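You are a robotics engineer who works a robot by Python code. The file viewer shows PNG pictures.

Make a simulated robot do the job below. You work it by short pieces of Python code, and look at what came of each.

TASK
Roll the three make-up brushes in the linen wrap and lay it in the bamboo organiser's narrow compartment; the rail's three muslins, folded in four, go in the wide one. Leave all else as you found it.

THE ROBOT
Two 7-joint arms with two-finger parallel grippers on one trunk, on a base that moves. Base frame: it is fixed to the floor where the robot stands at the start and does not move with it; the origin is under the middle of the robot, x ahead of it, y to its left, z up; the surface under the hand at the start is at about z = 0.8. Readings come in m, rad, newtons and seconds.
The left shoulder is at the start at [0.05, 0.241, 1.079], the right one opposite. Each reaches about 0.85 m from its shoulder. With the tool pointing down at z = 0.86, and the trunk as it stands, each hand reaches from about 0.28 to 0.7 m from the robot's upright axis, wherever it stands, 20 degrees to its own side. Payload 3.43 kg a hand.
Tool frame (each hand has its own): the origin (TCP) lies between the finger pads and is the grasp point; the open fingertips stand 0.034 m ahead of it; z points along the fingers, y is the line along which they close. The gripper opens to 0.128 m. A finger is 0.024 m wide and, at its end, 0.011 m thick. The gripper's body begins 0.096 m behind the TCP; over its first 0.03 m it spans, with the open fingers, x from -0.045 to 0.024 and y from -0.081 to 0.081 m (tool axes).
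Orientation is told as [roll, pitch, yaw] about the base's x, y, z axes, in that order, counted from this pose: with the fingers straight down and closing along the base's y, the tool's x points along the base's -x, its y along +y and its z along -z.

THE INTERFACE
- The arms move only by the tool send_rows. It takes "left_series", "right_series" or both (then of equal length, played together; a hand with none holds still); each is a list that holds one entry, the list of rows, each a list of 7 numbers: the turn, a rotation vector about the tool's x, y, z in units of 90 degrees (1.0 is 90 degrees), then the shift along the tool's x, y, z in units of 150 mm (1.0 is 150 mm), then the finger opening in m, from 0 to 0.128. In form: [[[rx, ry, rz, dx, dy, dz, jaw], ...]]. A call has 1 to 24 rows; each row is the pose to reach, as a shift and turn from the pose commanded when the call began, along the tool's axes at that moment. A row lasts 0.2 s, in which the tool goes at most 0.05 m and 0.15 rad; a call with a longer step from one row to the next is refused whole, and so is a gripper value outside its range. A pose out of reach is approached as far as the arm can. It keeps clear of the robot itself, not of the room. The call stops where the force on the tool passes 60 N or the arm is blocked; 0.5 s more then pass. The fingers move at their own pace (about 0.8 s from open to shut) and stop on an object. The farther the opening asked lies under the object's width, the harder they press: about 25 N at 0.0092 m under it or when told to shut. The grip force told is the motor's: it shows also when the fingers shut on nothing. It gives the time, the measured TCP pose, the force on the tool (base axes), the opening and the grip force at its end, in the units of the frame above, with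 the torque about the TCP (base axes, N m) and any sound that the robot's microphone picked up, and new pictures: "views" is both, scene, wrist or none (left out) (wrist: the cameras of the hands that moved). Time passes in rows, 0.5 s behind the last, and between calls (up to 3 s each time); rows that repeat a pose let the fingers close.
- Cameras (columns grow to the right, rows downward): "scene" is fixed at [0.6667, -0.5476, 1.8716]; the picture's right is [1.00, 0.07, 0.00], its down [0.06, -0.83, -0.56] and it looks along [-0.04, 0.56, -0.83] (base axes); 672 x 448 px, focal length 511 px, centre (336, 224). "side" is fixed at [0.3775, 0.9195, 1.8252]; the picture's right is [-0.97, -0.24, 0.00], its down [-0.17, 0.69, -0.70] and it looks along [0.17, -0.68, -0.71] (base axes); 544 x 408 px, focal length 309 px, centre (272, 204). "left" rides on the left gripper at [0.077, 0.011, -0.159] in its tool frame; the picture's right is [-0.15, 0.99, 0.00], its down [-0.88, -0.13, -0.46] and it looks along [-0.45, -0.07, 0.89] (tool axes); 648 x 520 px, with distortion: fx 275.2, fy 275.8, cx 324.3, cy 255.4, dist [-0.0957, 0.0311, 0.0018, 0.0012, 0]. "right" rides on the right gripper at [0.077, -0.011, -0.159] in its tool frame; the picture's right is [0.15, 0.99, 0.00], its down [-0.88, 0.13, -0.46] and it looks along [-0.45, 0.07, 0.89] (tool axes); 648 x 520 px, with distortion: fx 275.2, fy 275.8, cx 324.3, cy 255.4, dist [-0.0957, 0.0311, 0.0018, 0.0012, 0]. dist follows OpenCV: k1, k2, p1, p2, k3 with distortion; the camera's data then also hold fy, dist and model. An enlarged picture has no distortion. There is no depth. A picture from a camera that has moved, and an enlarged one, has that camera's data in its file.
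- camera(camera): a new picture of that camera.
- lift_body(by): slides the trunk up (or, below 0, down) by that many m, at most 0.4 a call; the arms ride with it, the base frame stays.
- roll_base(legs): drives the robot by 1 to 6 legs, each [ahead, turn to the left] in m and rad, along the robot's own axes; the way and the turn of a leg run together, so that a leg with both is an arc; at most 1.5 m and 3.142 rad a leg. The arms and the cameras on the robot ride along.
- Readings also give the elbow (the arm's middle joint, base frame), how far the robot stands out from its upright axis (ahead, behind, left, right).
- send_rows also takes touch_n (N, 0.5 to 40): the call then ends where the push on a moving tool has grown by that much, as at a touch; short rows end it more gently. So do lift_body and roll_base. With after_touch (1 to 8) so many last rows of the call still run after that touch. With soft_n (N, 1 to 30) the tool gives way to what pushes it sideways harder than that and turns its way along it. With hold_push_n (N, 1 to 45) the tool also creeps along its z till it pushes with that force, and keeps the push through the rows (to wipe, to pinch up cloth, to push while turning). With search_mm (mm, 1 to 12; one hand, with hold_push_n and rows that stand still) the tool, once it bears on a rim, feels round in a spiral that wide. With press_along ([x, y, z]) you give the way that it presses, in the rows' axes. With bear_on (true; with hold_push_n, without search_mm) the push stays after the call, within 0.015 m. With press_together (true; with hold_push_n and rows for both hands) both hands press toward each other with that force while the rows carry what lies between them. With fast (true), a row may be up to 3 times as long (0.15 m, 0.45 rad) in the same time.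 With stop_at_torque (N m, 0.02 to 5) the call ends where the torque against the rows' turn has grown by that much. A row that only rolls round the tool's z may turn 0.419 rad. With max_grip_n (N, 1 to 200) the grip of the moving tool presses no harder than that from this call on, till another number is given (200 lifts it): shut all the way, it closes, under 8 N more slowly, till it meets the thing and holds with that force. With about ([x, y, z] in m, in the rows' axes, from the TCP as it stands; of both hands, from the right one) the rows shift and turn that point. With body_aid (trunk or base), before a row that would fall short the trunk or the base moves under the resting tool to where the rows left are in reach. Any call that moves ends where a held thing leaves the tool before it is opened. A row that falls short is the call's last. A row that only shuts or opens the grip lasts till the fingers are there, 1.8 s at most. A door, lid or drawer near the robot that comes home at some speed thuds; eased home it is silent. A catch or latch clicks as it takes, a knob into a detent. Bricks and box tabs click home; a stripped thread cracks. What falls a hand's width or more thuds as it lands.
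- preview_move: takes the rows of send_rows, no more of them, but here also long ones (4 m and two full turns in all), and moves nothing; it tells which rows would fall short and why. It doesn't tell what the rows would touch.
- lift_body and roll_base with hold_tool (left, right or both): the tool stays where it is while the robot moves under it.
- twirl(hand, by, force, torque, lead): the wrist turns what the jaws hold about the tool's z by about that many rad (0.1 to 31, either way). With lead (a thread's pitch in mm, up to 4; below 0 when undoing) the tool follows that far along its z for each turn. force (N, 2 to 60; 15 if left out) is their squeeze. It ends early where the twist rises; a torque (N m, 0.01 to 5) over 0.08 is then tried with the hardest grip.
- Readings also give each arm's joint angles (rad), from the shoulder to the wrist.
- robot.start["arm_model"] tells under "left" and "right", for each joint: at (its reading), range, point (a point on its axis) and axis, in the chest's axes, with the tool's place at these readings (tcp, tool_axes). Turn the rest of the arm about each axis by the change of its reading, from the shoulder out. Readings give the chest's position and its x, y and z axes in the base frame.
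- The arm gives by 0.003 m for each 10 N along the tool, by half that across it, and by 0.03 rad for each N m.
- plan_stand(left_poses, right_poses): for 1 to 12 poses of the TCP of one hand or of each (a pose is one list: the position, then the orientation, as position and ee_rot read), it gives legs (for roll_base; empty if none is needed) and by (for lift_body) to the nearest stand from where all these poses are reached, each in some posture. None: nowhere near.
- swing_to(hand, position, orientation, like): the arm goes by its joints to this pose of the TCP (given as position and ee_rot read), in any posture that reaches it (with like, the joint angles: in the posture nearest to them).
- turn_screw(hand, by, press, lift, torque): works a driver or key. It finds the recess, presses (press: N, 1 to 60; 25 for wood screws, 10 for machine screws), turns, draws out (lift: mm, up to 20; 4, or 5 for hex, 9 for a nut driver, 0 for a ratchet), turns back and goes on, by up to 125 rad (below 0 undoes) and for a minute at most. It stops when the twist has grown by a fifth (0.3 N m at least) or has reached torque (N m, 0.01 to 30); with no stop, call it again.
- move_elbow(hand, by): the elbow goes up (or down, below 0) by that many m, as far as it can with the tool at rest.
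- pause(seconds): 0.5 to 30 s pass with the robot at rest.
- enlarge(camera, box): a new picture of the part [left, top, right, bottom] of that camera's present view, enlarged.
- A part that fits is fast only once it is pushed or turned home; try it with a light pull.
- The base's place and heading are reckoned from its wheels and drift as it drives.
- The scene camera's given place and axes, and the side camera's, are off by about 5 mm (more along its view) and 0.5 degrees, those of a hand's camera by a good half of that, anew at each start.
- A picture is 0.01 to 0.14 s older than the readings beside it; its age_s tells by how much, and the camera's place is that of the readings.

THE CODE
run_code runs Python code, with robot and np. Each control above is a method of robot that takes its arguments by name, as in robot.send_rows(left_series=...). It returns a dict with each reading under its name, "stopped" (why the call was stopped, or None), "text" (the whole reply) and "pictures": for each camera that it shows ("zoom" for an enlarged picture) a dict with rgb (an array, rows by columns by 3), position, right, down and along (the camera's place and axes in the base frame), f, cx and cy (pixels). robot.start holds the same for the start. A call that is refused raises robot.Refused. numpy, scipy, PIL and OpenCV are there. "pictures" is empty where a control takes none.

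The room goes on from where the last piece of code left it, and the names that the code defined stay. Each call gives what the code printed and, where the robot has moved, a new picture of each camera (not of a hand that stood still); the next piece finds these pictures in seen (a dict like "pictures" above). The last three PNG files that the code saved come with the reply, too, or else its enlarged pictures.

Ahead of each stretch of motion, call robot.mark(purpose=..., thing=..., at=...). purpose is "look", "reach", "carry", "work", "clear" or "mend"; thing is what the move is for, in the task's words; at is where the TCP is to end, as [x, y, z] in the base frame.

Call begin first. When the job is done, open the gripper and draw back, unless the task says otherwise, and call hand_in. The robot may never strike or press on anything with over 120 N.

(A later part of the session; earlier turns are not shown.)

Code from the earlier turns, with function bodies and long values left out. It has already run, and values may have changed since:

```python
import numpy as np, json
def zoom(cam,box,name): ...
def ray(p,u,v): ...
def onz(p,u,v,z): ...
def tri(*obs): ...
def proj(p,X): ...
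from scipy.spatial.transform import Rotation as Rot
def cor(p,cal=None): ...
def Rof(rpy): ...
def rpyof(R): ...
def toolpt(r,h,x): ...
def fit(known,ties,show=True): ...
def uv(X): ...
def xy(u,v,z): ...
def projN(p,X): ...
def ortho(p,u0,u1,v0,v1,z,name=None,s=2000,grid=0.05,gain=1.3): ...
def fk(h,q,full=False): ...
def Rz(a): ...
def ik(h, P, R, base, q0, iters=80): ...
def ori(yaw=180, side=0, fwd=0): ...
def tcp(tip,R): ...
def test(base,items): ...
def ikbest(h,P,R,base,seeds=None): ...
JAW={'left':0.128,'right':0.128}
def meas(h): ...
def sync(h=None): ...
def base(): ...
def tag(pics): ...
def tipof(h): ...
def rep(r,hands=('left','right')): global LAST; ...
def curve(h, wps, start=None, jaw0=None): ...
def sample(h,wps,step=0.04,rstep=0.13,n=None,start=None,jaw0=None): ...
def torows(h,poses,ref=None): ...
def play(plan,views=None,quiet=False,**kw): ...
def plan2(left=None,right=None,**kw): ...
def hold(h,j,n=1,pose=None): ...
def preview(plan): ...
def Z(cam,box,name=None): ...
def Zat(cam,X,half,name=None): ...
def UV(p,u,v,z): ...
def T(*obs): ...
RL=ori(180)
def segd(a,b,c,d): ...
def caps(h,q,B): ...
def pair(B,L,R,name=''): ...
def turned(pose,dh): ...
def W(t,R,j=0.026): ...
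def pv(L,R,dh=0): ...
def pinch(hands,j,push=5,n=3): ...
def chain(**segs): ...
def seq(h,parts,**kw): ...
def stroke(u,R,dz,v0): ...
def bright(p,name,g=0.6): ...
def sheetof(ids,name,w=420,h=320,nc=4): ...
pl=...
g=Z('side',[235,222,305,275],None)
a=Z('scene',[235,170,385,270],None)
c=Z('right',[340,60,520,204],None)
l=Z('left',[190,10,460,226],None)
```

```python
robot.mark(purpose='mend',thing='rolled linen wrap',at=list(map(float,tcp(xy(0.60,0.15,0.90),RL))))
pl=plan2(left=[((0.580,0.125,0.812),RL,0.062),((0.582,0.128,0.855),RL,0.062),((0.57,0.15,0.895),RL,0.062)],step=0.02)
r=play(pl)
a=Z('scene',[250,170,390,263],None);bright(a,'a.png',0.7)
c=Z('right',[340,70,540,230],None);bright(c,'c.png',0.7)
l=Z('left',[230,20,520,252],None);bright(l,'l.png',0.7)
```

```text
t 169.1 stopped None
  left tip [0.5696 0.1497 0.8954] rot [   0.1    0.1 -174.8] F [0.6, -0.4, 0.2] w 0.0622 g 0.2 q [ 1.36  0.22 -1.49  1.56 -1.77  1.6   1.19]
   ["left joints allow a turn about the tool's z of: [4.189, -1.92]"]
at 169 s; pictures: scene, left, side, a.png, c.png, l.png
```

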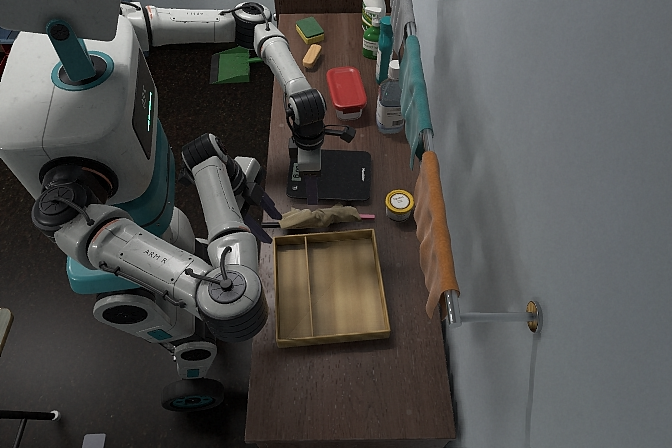

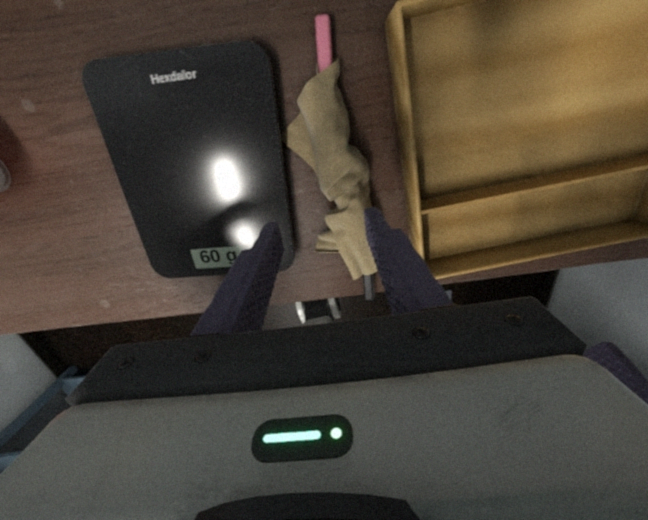

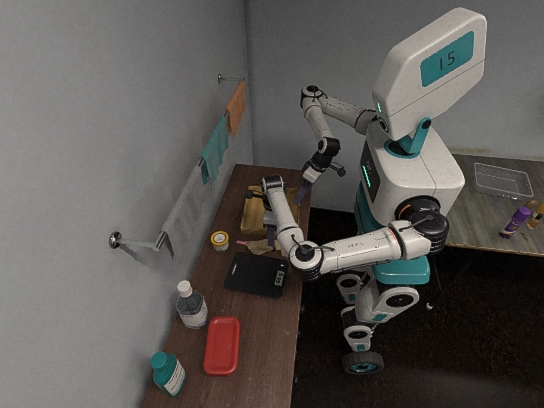

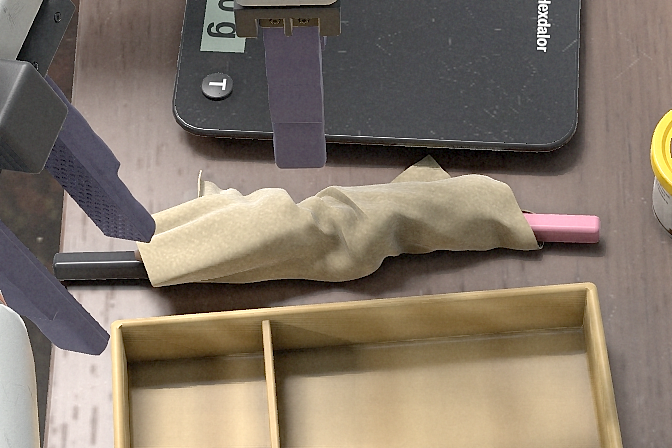

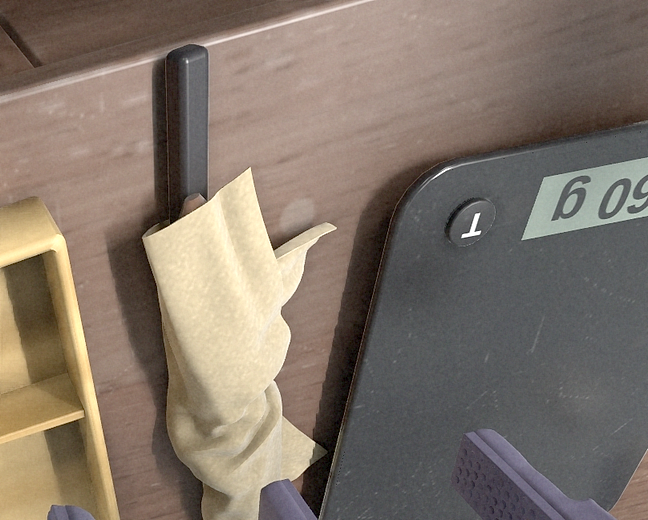

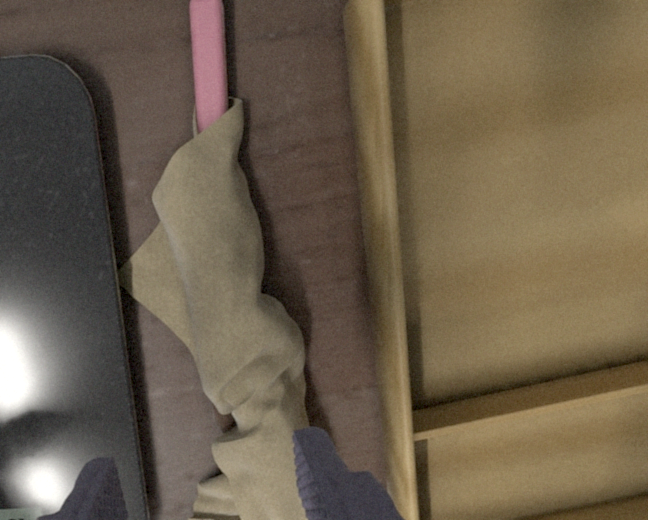

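```python
S=Z('scene',[0,0,672,448],None);G=Z('side',[0,0,544,408],None)
for p in [(162,396),(223,392),(193,396)]: print('wheelR',UV(S,*p,0.10).round(3))
for p in [(342,365),(384,365),(362,367)]: print('wheelL',UV(G,*p,0.10).round(3))
s=Z('scene',[230,300,480,448],'s.png');g=Z('side',[150,60,420,262],'g.png');Rr=Z('right',[0,0,648,520],'c.png')
print('counter corner',[UV(S,*p,0.80).round(3) for p in [(246,441),(453,438)]])
a=Z('scene',[250,170,390,263],None);c=Z('right',[340,70,540,230],None);l=Z('left',[230,20,520,252],None)
print('tail far',T((a,430,156),(l,119,272),(c,327,452)))
print('tail near',T((c,250,168),(a,152,213)))
print('near front',T((c,143,237),(a,150,286)))
print('inner near',T((c,336,228),(a,202,170)))
print('black end',T((c,187,48),(a,54,260)))
print('flap',[UV(l,x,y,0.803)[:2].round(3).tolist() for x,y in [(160,225),(190,342),(155,310)]],'rear',[UV(l,x,y,0.82)[:2].round(3).tolist() for x,y in [(153,195),(175,260),(195,360)]])
```

```text
wheelR [ 0.025 -0.109  0.1  ]
wheelR [ 0.232 -0.099  0.1  ]
wheelR [ 0.131 -0.11   0.1  ]
wheelL [0.185 0.303 0.1  ]
wheelL [-0.03  0.27  0.1 ]
wheelL [0.083 0.297 0.1  ]
counter corner [array([ 0.439, -0.393,  0.8  ]), array([ 0.847, -0.395,  0.8  ])]
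tail far (array([0.6353, 0.1816, 0.8026]), [0.001, 0.0019, 0.0011])
tail near (array([0.4853, 0.1381, 0.8088]), [0.0051, 0.0051])
near front (array([0.4898, 0.0878, 0.8238]), [0.0001, 0.0001])
inner near (array([0.5129, 0.1681, 0.8121]), [0.0007, 0.0007])
black end (array([0.4374, 0.1094, 0.8144]), [0.0016, 0.0016])
flap [[0.652, 0.158], [0.602, 0.153], [0.618, 0.167]] rear [[0.662, 0.158], [0.638, 0.153], [0.596, 0.151]]
at 169 s; pictures: s.png, g.png, c.png
```

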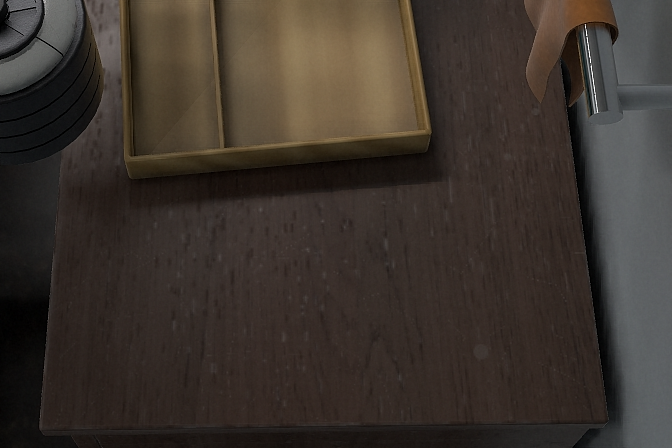

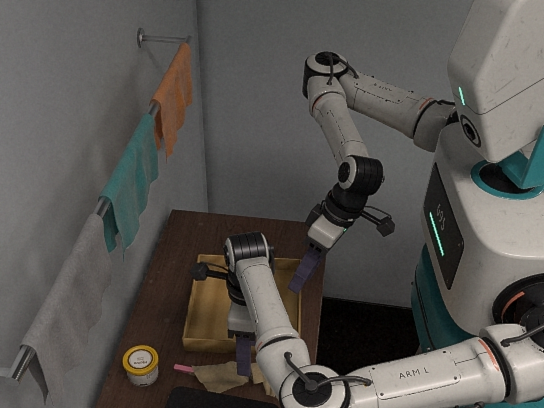

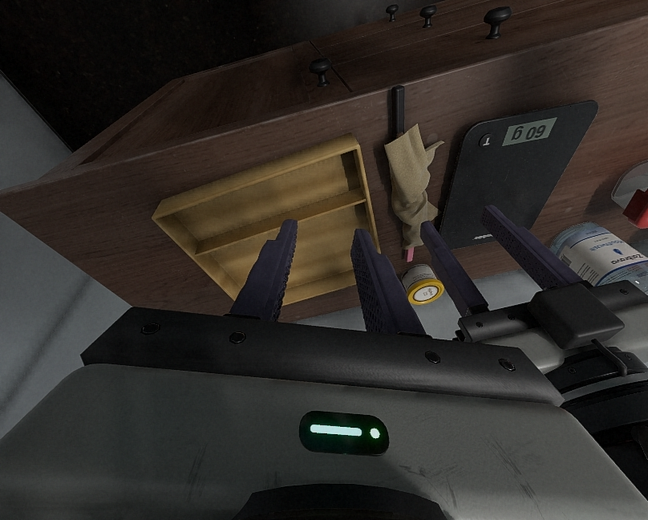

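```python
g=Z('side',[150,60,420,262],None);print('right wall',UV(g,330,299,0.08).round(2),UV(g,410,308,0.08).round(2))
R9=ori(90)
robot.mark(purpose='mend',thing='linen wrap',at=list(map(float,tcp(xy(0.633,0.1635,0.805),R9))))
pl=plan2(left=[((0.615,0.160,0.875),ori(125),0.035),((0.633,0.1635,0.85),R9,0.030),((0.633,0.1635,0.832),R9,0.030)],step=0.03,rstep=0.145)
print(len(pl['left']));preview(pl)
r=play(pl)
l=Z('left',[220,110,440,286],None);bright(l,'l.png',0.7)
a=Z('scene',[290,170,390,237],None);bright(a,'a.png',0.7)
```

```text
right wall [ 0.39 -0.83  0.08] [ 0.09 -0.82  0.08]
13
every row is in reach
t 172.1 stopped None
  left tip [0.6334 0.1641 0.8315] rot [-0.1 -0.1 95. ] F [0.4, 0.2, -0.1] w 0.0302 g 0.1 q [ 1.34  0.13 -1.61  1.2  -1.76  1.42 -0.62]
   ["left joints allow a turn about the tool's z of: [2.269, -3.665]"]
at 172 s; pictures: scene, left, side, l.png, a.png
```

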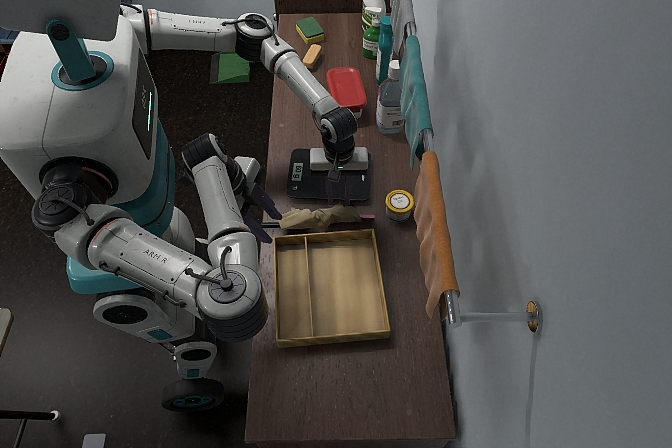

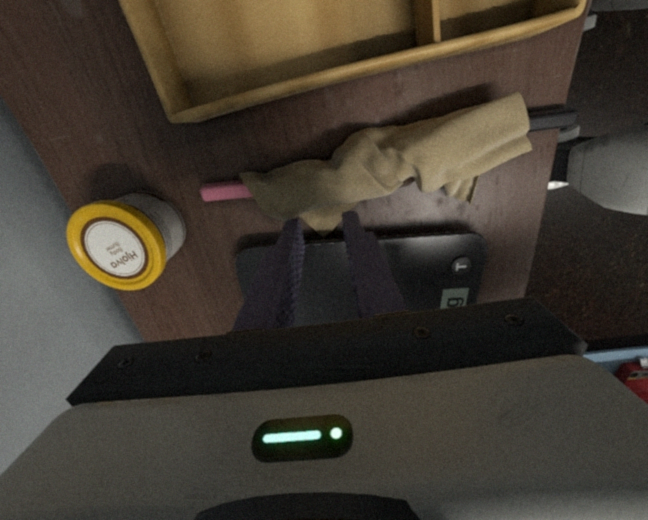

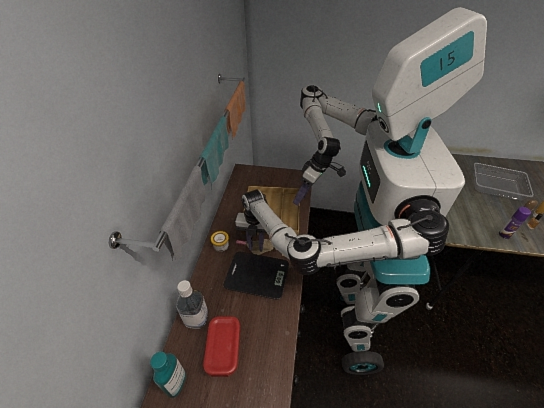

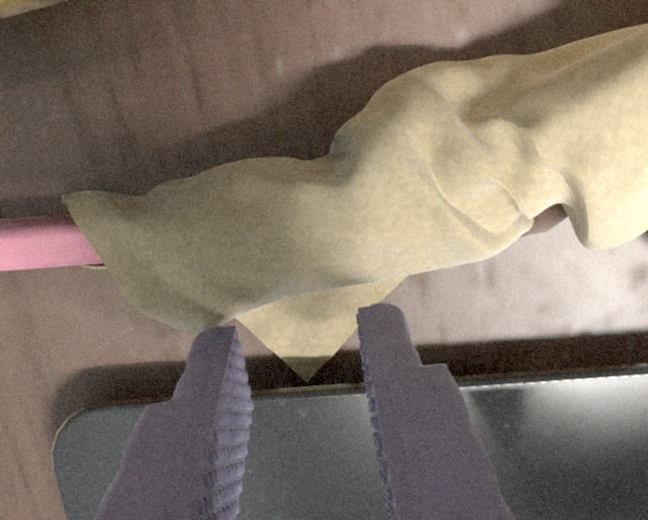

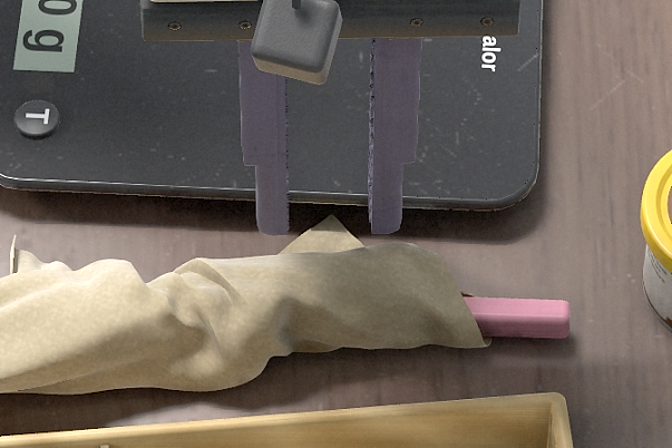

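```python
print('apex',UV(l,308,380,0.803).round(4),'plate',UV(l,308,391,0.818).round(4),UV(l,230,396,0.818).round(4),'bulge',T((l,200,335),(a,405,243)),UV(l,300,297,0.82).round(4))
pl=plan2(left=[((0.630,0.1645,0.820),R9,0.027),((0.630,0.1645,0.805),R9,0.027)],step=0.008)
r=play(pl,touch_n=6)
if not r['stopped']: r=pinch(['left'],0.027)
l=Z('left',[220,110,440,286],None);bright(l,'l.png',0.7)
a=Z('scene',[290,170,390,237],None);bright(a,'a.png',0.7)
```

```text
apex [0.6349 0.1823 0.803 ] plate [0.6344 0.1793 0.818 ] [0.6567 0.1775 0.818 ] bulge (array([0.6615, 0.1583, 0.8178]), [0.0002, 0.0002]) [0.6323 0.1509 0.82  ]
t 173.7 stopped None
  left tip [0.6305 0.1648 0.8047] rot [-0.2 -0.1 95.1] F [-0.2, -0.6, 0.1] w 0.0272 g 0.1 q [ 1.3   0.13 -1.64  1.18 -1.79  1.38 -0.63]
   ["left joints allow a turn about the tool's z of: [2.269, -3.665]"]
t 175.7 stopped None
  left tip [0.6304 0.1637 0.8014] rot [-0.1  0.3 94.8] F [-0.5, -0.4, 5.7] w 0.0019 g 24.6 q [ 1.29  0.12 -1.64  1.16 -1.79  1.37 -0.64]
   ['left_mean force: [-0.06, -0.47, 3.79]', 'right_mean force: [2.77, -0.91, -1.2]', "left joints allow a turn about the tool's z of: [2.269, -3.665]"]
  resync left [ 0.0004 -0.0006 -0.0036]
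at 176 s; pictures: scene, left, side, l.png, a.png
```

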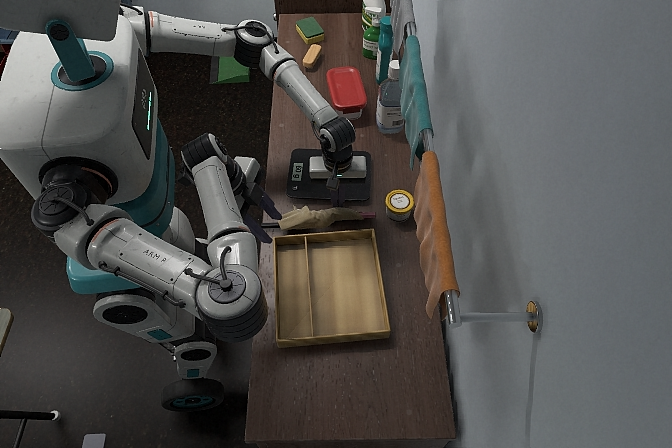

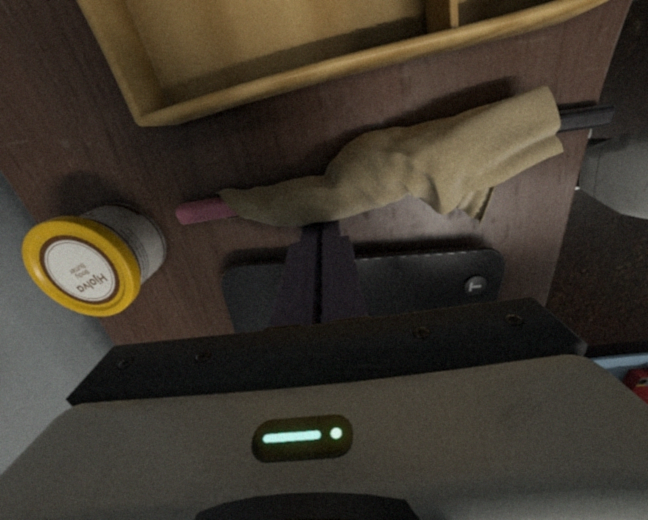

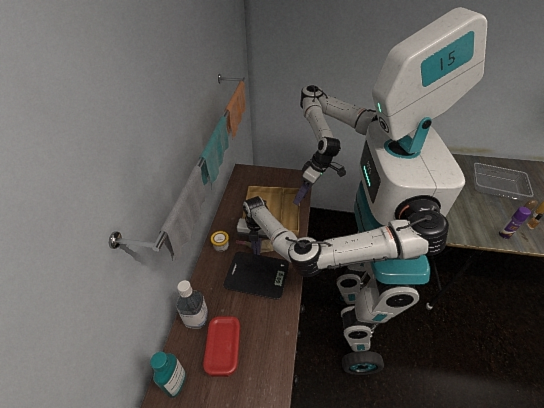

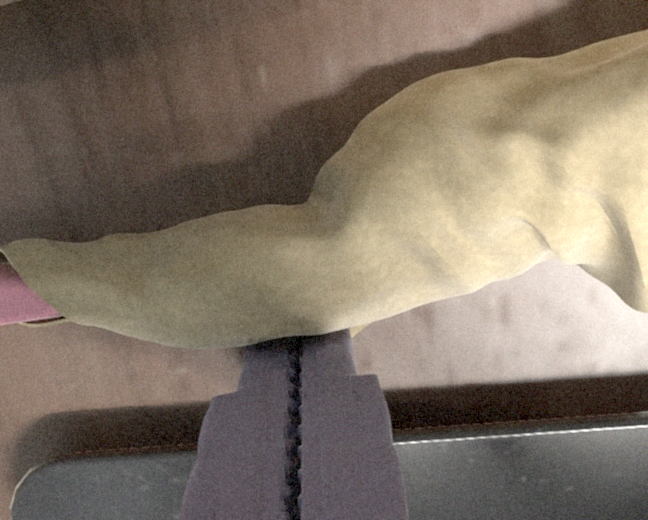

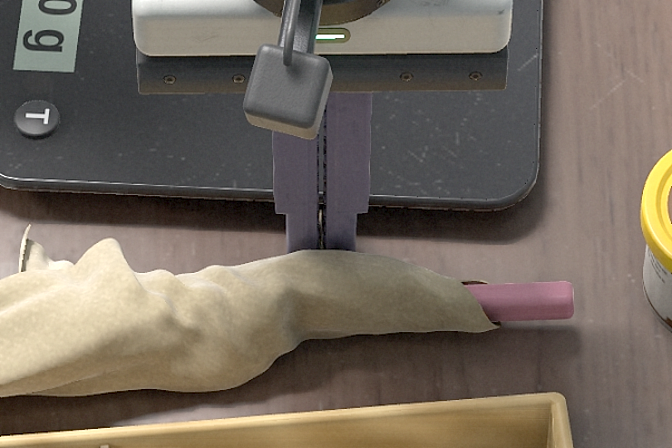

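```python
robot.mark(purpose='mend',thing='unroll the linen wrap',at=list(map(float,tcp(xy(0.625,0.125,0.875),R9))))
pl=plan2(left=[((0.630,0.163,0.825),R9,0.0),((0.628,0.145,0.855),R9,0.0),((0.622,0.125,0.878),R9,0.0)],step=0.012)
r=play(pl,touch_n=7)
c=Z('right',[330,70,540,238],None);bright(c,'c.png',0.7)
a=Z('scene',[250,160,390,253],None);bright(a,'a.png',0.7)
g=Z('side',[228,212,308,272],None);bright(g,'g.png',0.7)
```

```text
t 179.8 stopped None
  left tip [0.6219 0.1258 0.8776] rot [ 0.  -0.4 95.5] F [0.4, -0.1, -0.5] w 0.0019 g 24.8 q [ 1.41  0.06 -1.58  1.23 -1.72  1.51 -0.53]
   ["left joints allow a turn about the tool's z of: [2.443, -3.84]"]
at 180 s; pictures: scene, left, side, c.png, a.png, g.png
```

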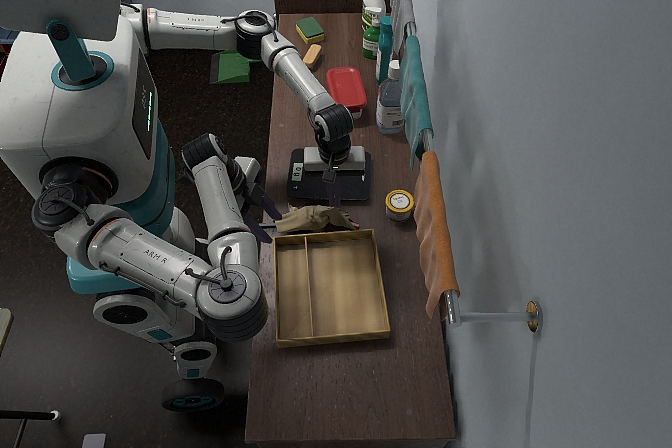

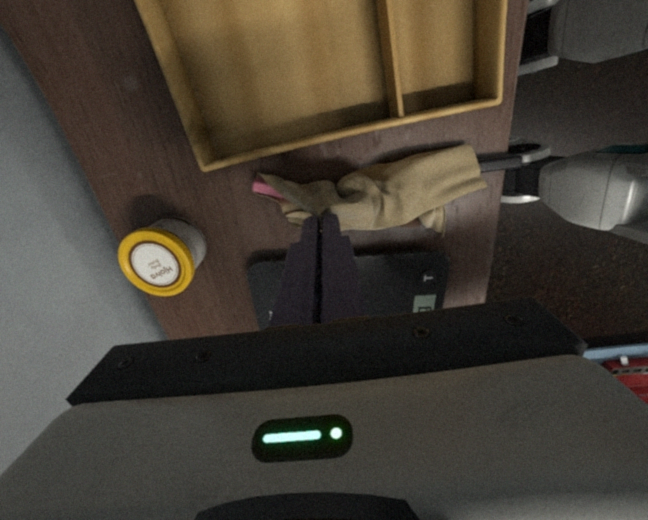

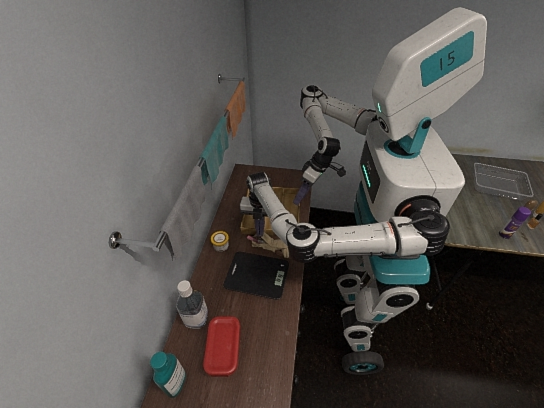

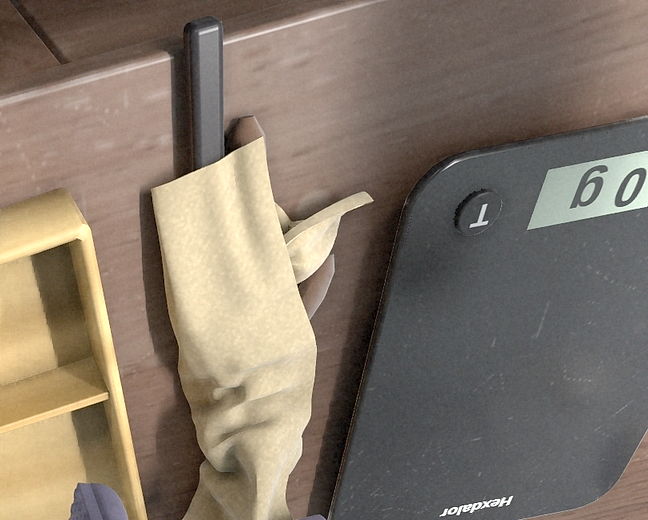

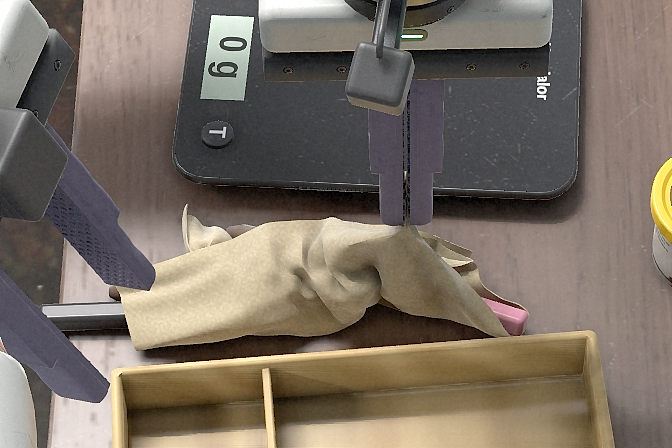

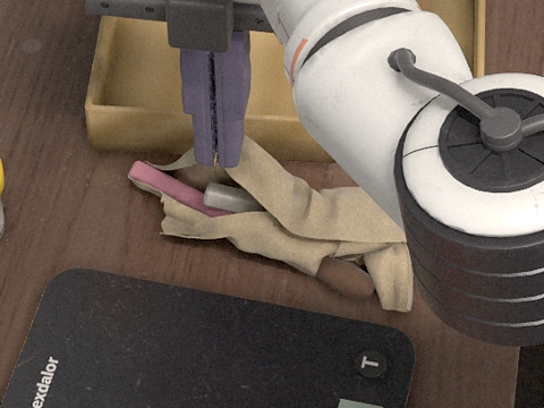

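```python
print(tipof('left'),tipof('right'),JAW,base())
g=Z('side',[240,225,300,270],None);bright(g,'g.png',0.7)
c=Z('right',[370,105,470,185],None);bright(c,'c.png',0.7)
l=Z('left',[230,100,530,290],None);bright(l,'l.png',0.7)
```

```text
[0.6219 0.1258 0.8776] [ 0.4875 -0.0025  0.9603] {'left': 0.0, 'right': 0.036} (0.1228, 0.0974, 0.223, 1.2201)
at 180 s; pictures: g.png, c.png, l.png
```

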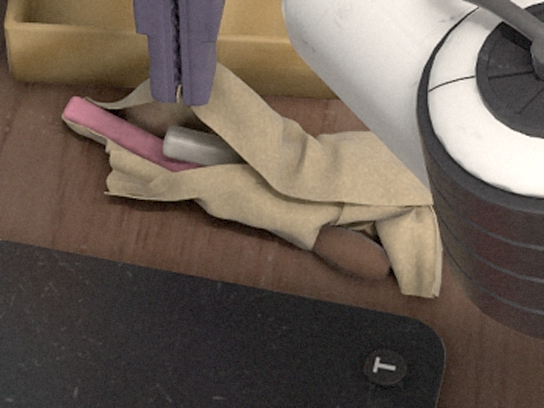

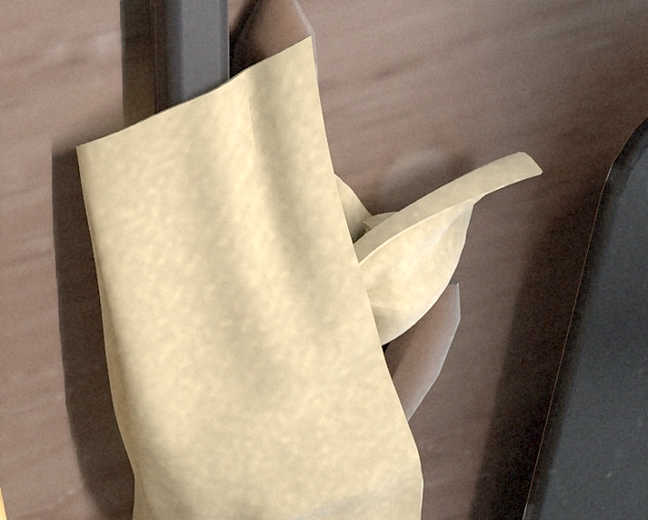

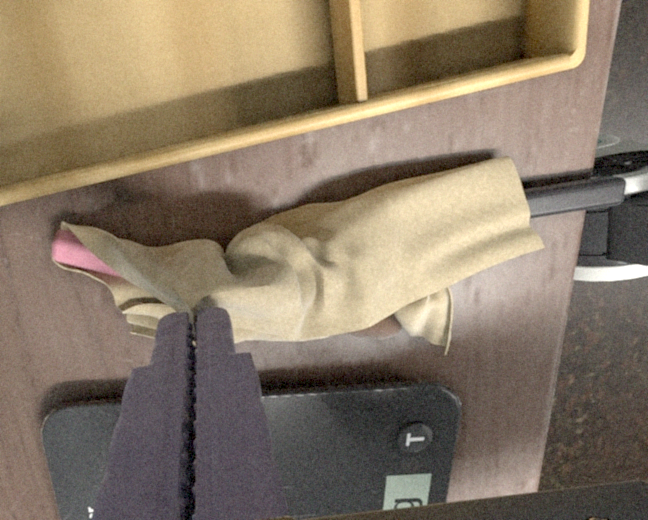

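```python
robot.mark(purpose='mend',thing='unroll the linen wrap',at=list(map(float,tcp(xy(0.685,0.112,0.935),ori(90,0,22)))))
pl=plan2(left=[((0.652,0.118,0.895),ori(90,0,10),0.0),((0.685,0.112,0.935),ori(90,0,22),0.0)],step=0.012)
preview(pl)
r=play(pl)
c=Z('right',[330,70,540,238],None);bright(c,'c.png',0.7)
a=Z('scene',[250,150,400,250],None);bright(a,'a.png',0.7)
g=Z('side',[222,205,312,273],None);bright(g,'g.png',0.7)
```

```text
every row is in reach
t 182.0 stopped None
  left tip [0.6853 0.1126 0.9345] rot [-22.   -0.2  95.6] F [0.5, 0.1, -0.2] w 0.0019 g 24.3 q [ 1.52  0.09 -1.61  1.41 -1.98  1.38 -0.33]
   ["left joints allow a turn about the tool's z of: [2.618, -3.84]"]
at 184 s; pictures: scene, left, side, c.png, a.png, g.png
```

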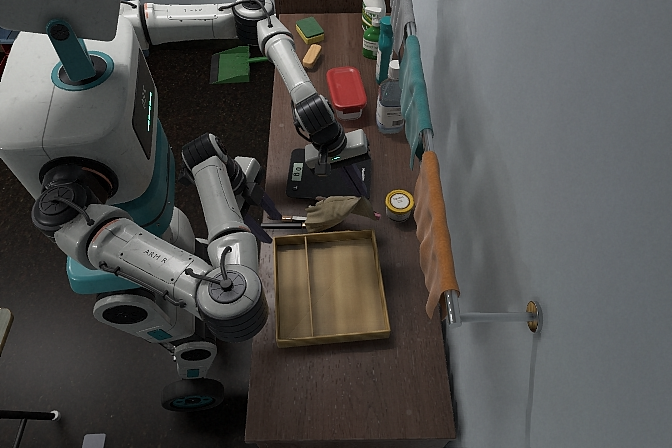

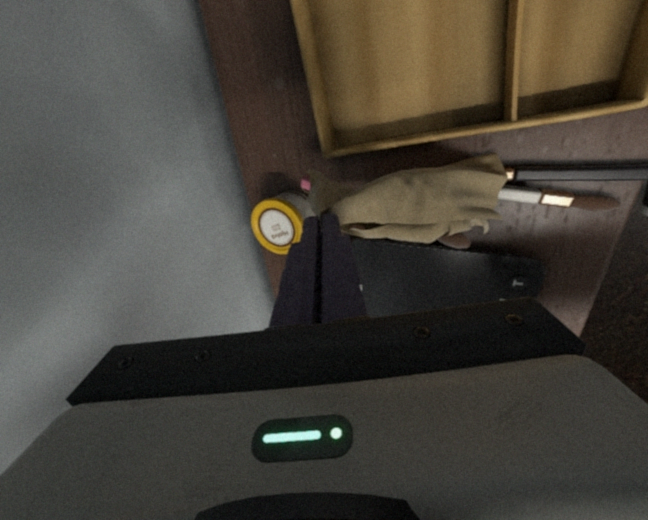

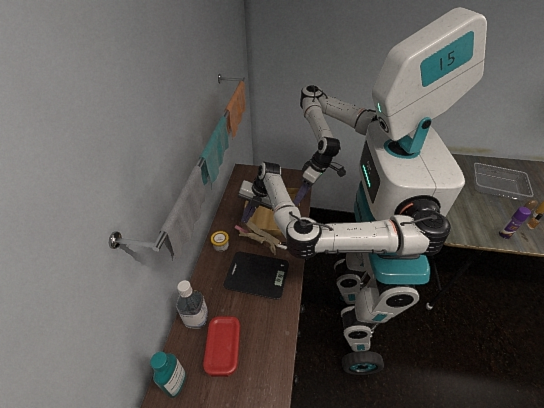

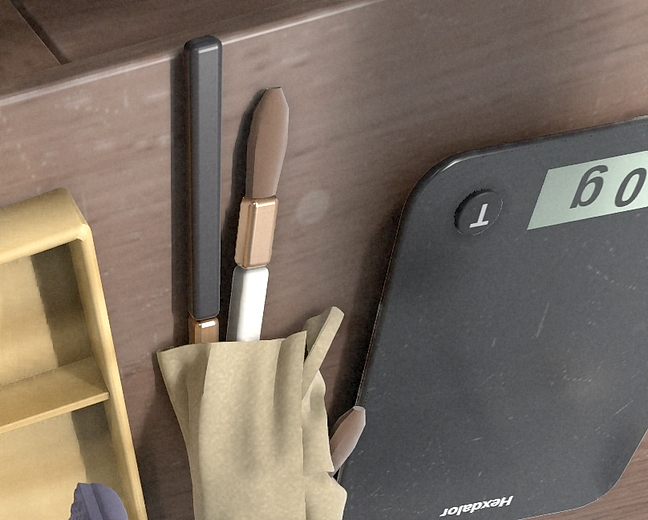

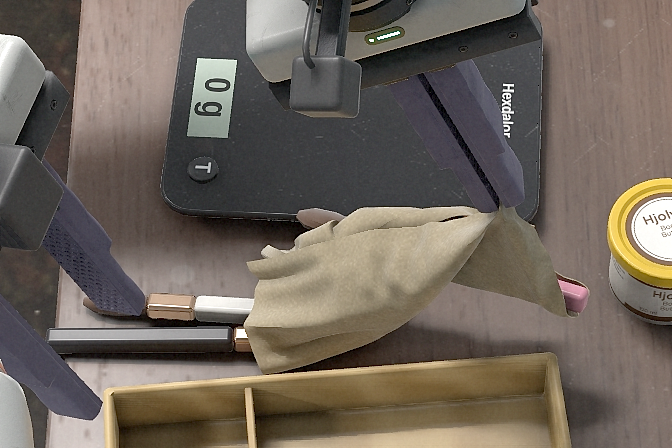

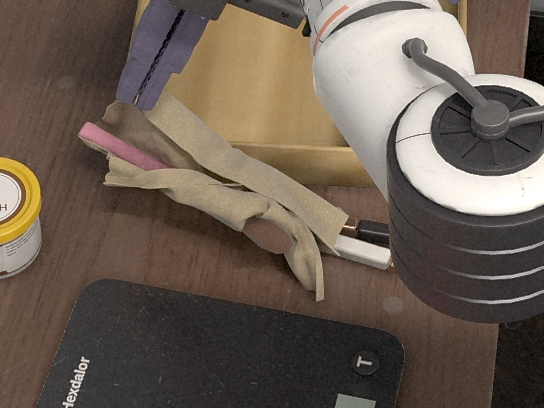

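```python
print('head tip',T((c,360,408),(a,298,215)),T((c,360,408),(g,293,246)))
print('handle end',T((a,584,297),(g,84,131)))
print('black end',UV(c,203,40,0.812).round(3),UV(c,204,318,0.812).round(3),'white tip',UV(c,274,88,0.807).round(3),UV(c,250,268,0.812).round(3))
g2=Z('side',[230,218,285,259],None);bright(g2,'g.png',0.7)
l=Z('left',[270,140,530,290],None);bright(l,'l.png',0.7)
c2=Z('right',[370,160,480,248],None);bright(c2,'c.png',0.7)
```

```text
head tip (array([0.5771, 0.1604, 0.8533]), [0.0004, 0.0004]) (array([0.5766, 0.1611, 0.8533]), [0.0007, 0.0007])
handle end (array([0.7306, 0.0944, 0.8638]), [0.0002, 0.0002])
black end [0.435 0.107 0.812] [0.54  0.107 0.812] white tip [0.458 0.135 0.807] [0.523 0.127 0.812]
at 184 s; pictures: g.png, l.png, c.png
```

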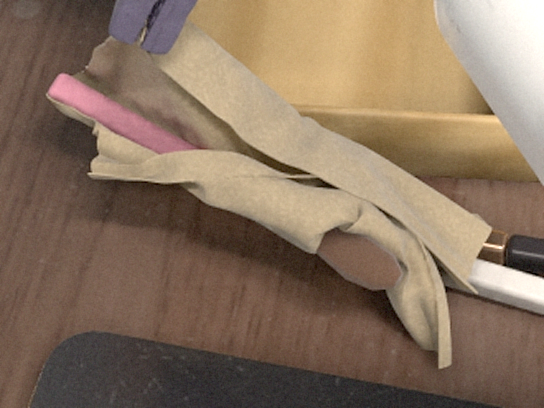

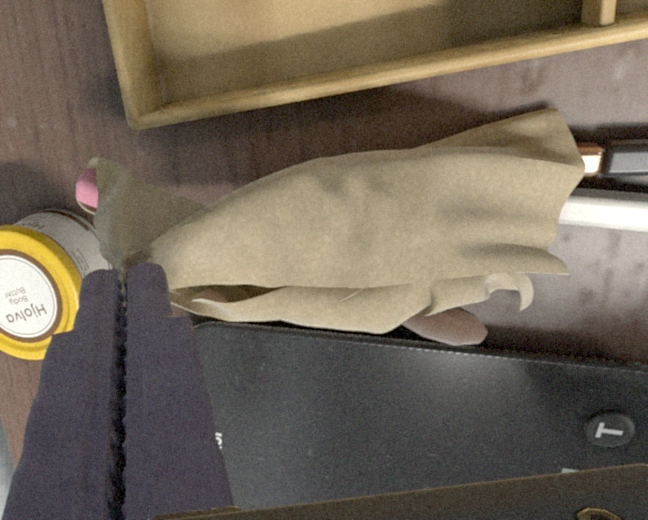

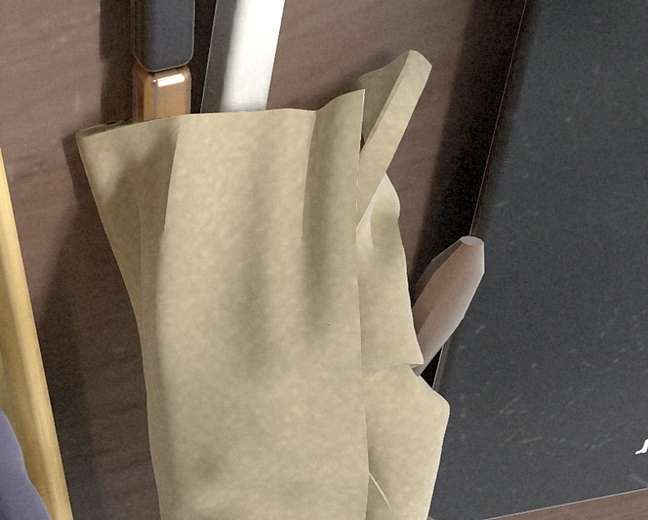

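```python
a2=Z('scene',[295,185,365,232],None);bright(a2,'a.png',0.7)
print('tail near corner',T((c2,363,90),(l,567,273)),T((c2,363,90),(g2,477,291)))
print('inner near corner',T((c2,420,53),(g2,447,365)),T((c2,420,53),(l,524,309)))
print('near front',T((c2,77,135),(l,556,111)),'near top',T((c2,183,115),(l,585,172)))
```

```text
tail near corner (array([0.5496, 0.1439, 0.8267]), [0.0003, 0.0003]) (array([0.5483, 0.1438, 0.8277]), [0.0006, 0.0006])
inner near corner (array([0.557 , 0.1667, 0.8066]), [0.0004, 0.0004]) (array([0.559 , 0.1683, 0.8045]), [0.0005, 0.0005])
near front (array([0.5577, 0.0871, 0.8033]), [0.0005, 0.0005]) near top (array([0.5483, 0.1065, 0.8204]), [0.0003, 0.0003])
at 184 s; pictures: a.png
```

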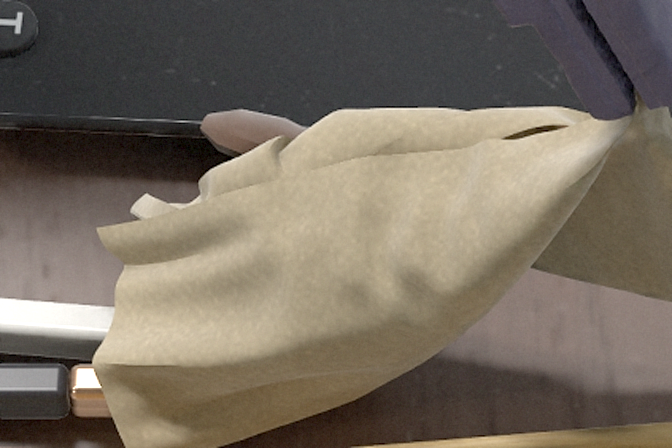

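```python
def lean(yaw,deg):
    # lean about the closing axis; deg>0: wrist moves to the camera's side
    R=ori(yaw);return R@Rot.from_rotvec([0,-np.radians(deg),0]).as_matrix()
Rp=lean(-20,45);print('z dir',(uv(Rp[:,2])).round(2),'x',uv(Rp[:,0]).round(2))
tp=np.array([0.5895,0.1557,0.854])+0.006*uv(Rp[:,2])
print(tp)
B=base();pair(B,((0.685,0.112,0.935),ori(90,0,22)),(tuple(tp),Rp))
pre=tp-0.03*uv(Rp[:,2])
pl=plan2(right=[((0.515,0.08,0.925),lean(-21,32),0.034),((0.545,0.158,0.895),Rp,0.034),(tuple(pre),Rp,0.034)],step=0.03)
print(len(pl['right']));preview(pl)
```

```text
z dir [ 0.66 -0.24 -0.71] x [-0.66  0.24 -0.71]
[0.5935 0.1542 0.8498]
 ['l e0.000 m0.48 q2 0.08 q4 1.42 q7 -0.29', 'r e0.000 m0.19 q2 -0.21 q4 1.60 q7 -0.68'] clear 0.034
9
every row is in reach
at 184 s; pictures: scene, side
```

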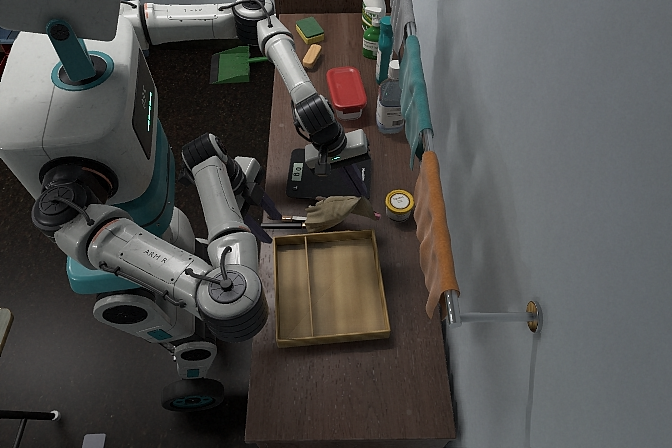

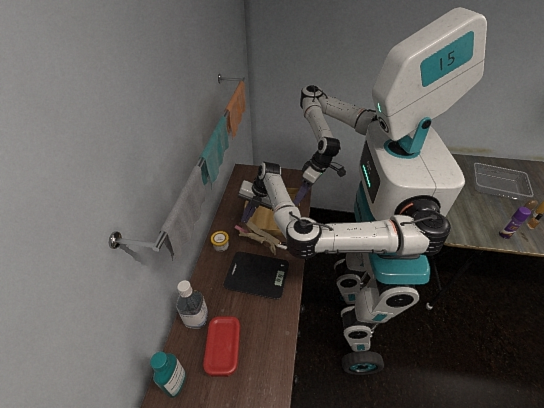

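```python
robot.mark(purpose='mend',thing='pink make-up brush',at=list(map(float,tcp(xy(*tp),Rp))))
JAW['right']=0.0485
pl=plan2(right=[((0.515,0.08,0.925),lean(-21,32),0.034),((0.545,0.158,0.895),Rp,0.034),(tuple(pre),Rp,0.034)],step=0.03)
r=play(pl)
c=Z('right',[220,130,440,306],None);bright(c,'c.png',0.7)
a=Z('scene',[275,165,385,238],None);bright(a,'a.png',0.7)
g=Z('side',[230,212,300,265],None);bright(g,'g.png',0.7)
```

```text
t 185.9 stopped None
  right tip [0.5741 0.1612 0.8709] rot [ -0.4 -44.7 -14.8] F [2.5, 0.1, -1.2] w 0.0342 g 0.1 q [ 1.57 -0.24 -2.08  1.64 -2.12  1.67 -0.65]
   ["right joints allow a turn about the tool's z of: [4.014, -0.873]"]
at 186 s; pictures: scene, right, side, c.png, a.png, g.png
```

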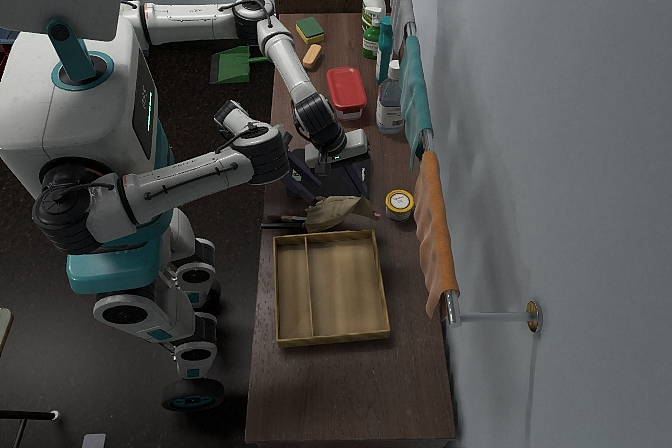

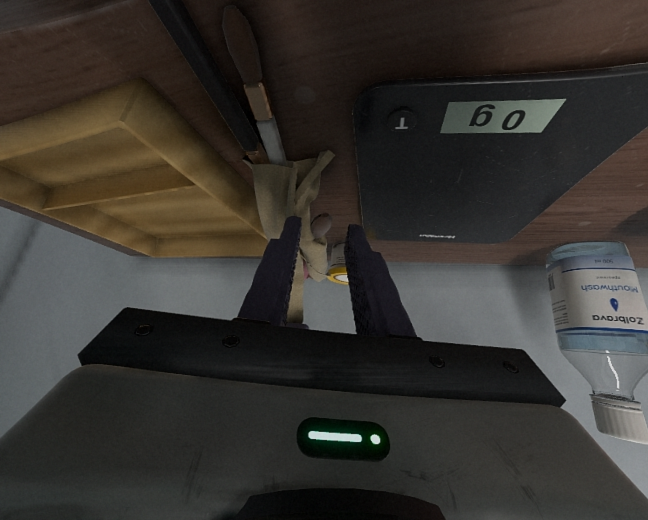

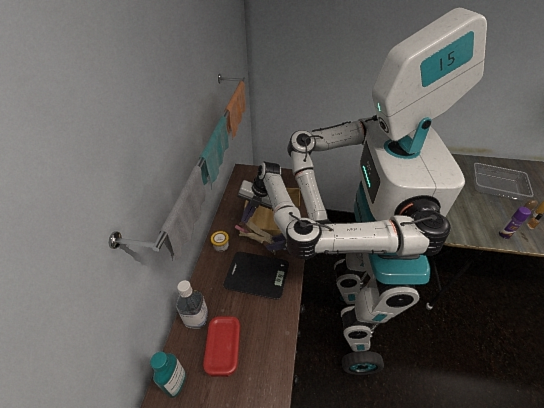

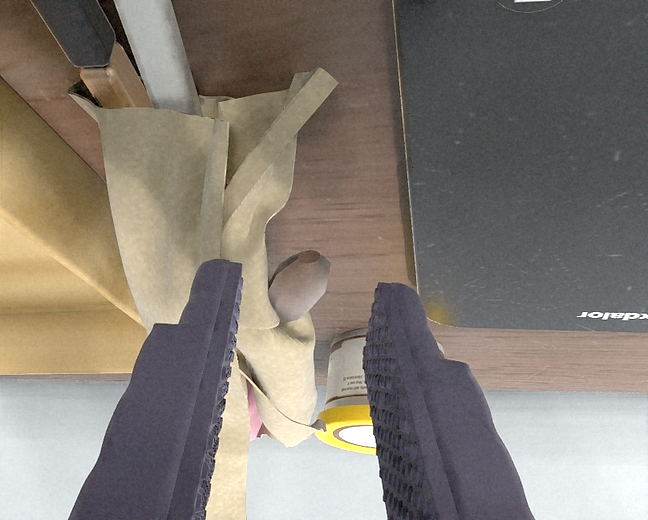

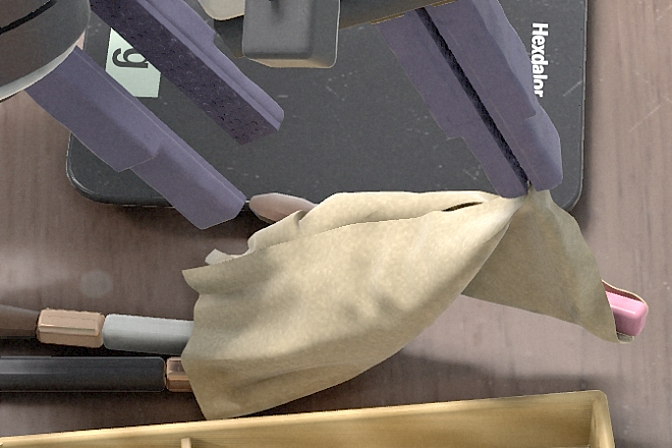

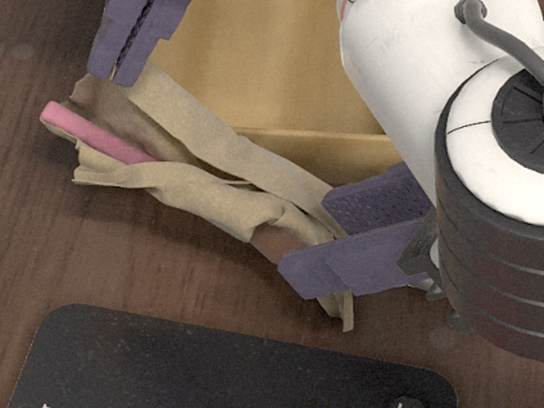

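```python
ht,e_=T((c,311,256),(a,250,203));print(ht,e_,T((c,290,312),(g,257,240)))
tp=ht+0.0105*np.array([0.915,-0.396,0.06])+0.006*uv(Rp[:,2]);print(tp)
pl=plan2(right=[(tuple(tp-0.012*uv(Rp[:,2])),Rp,0.025),(tuple(tp),Rp,0.025)],step=0.008)
pl['right']+=hold('right',0.0,2,pl['right'][-1][:2])
r=play(pl,max_grip_n=200)
c=Z('right',[240,150,400,278],None);bright(c,'c.png',0.7)
a=Z('scene',[275,165,385,238],None);bright(a,'a.png',0.7)
g=Z('side',[230,212,300,265],None);bright(g,'g.png',0.7)
```

```text
[0.5758 0.1606 0.8529] [0.0003, 0.0003] (array([0.6073, 0.149 , 0.8541]), [0.0031, 0.0031])
[0.5893 0.1549 0.8493]
t 188.1 stopped None
  right tip [0.5896 0.1554 0.8495] rot [ -0.2 -45.3 -14.9] F [2.2, 0.4, -0.3] w 0.0 g 17.7 q [ 1.54 -0.24 -2.14  1.6  -2.16  1.62 -0.66]
   ['left_mean force: [0.37, -0.75, 0.22]', 'right_mean force: [2.2, 0.4, -0.26]', "right joints allow a turn about the tool's z of: [4.014, -1.047]"]
at 189 s; pictures: scene, right, side, c.png, a.png, g.png
```

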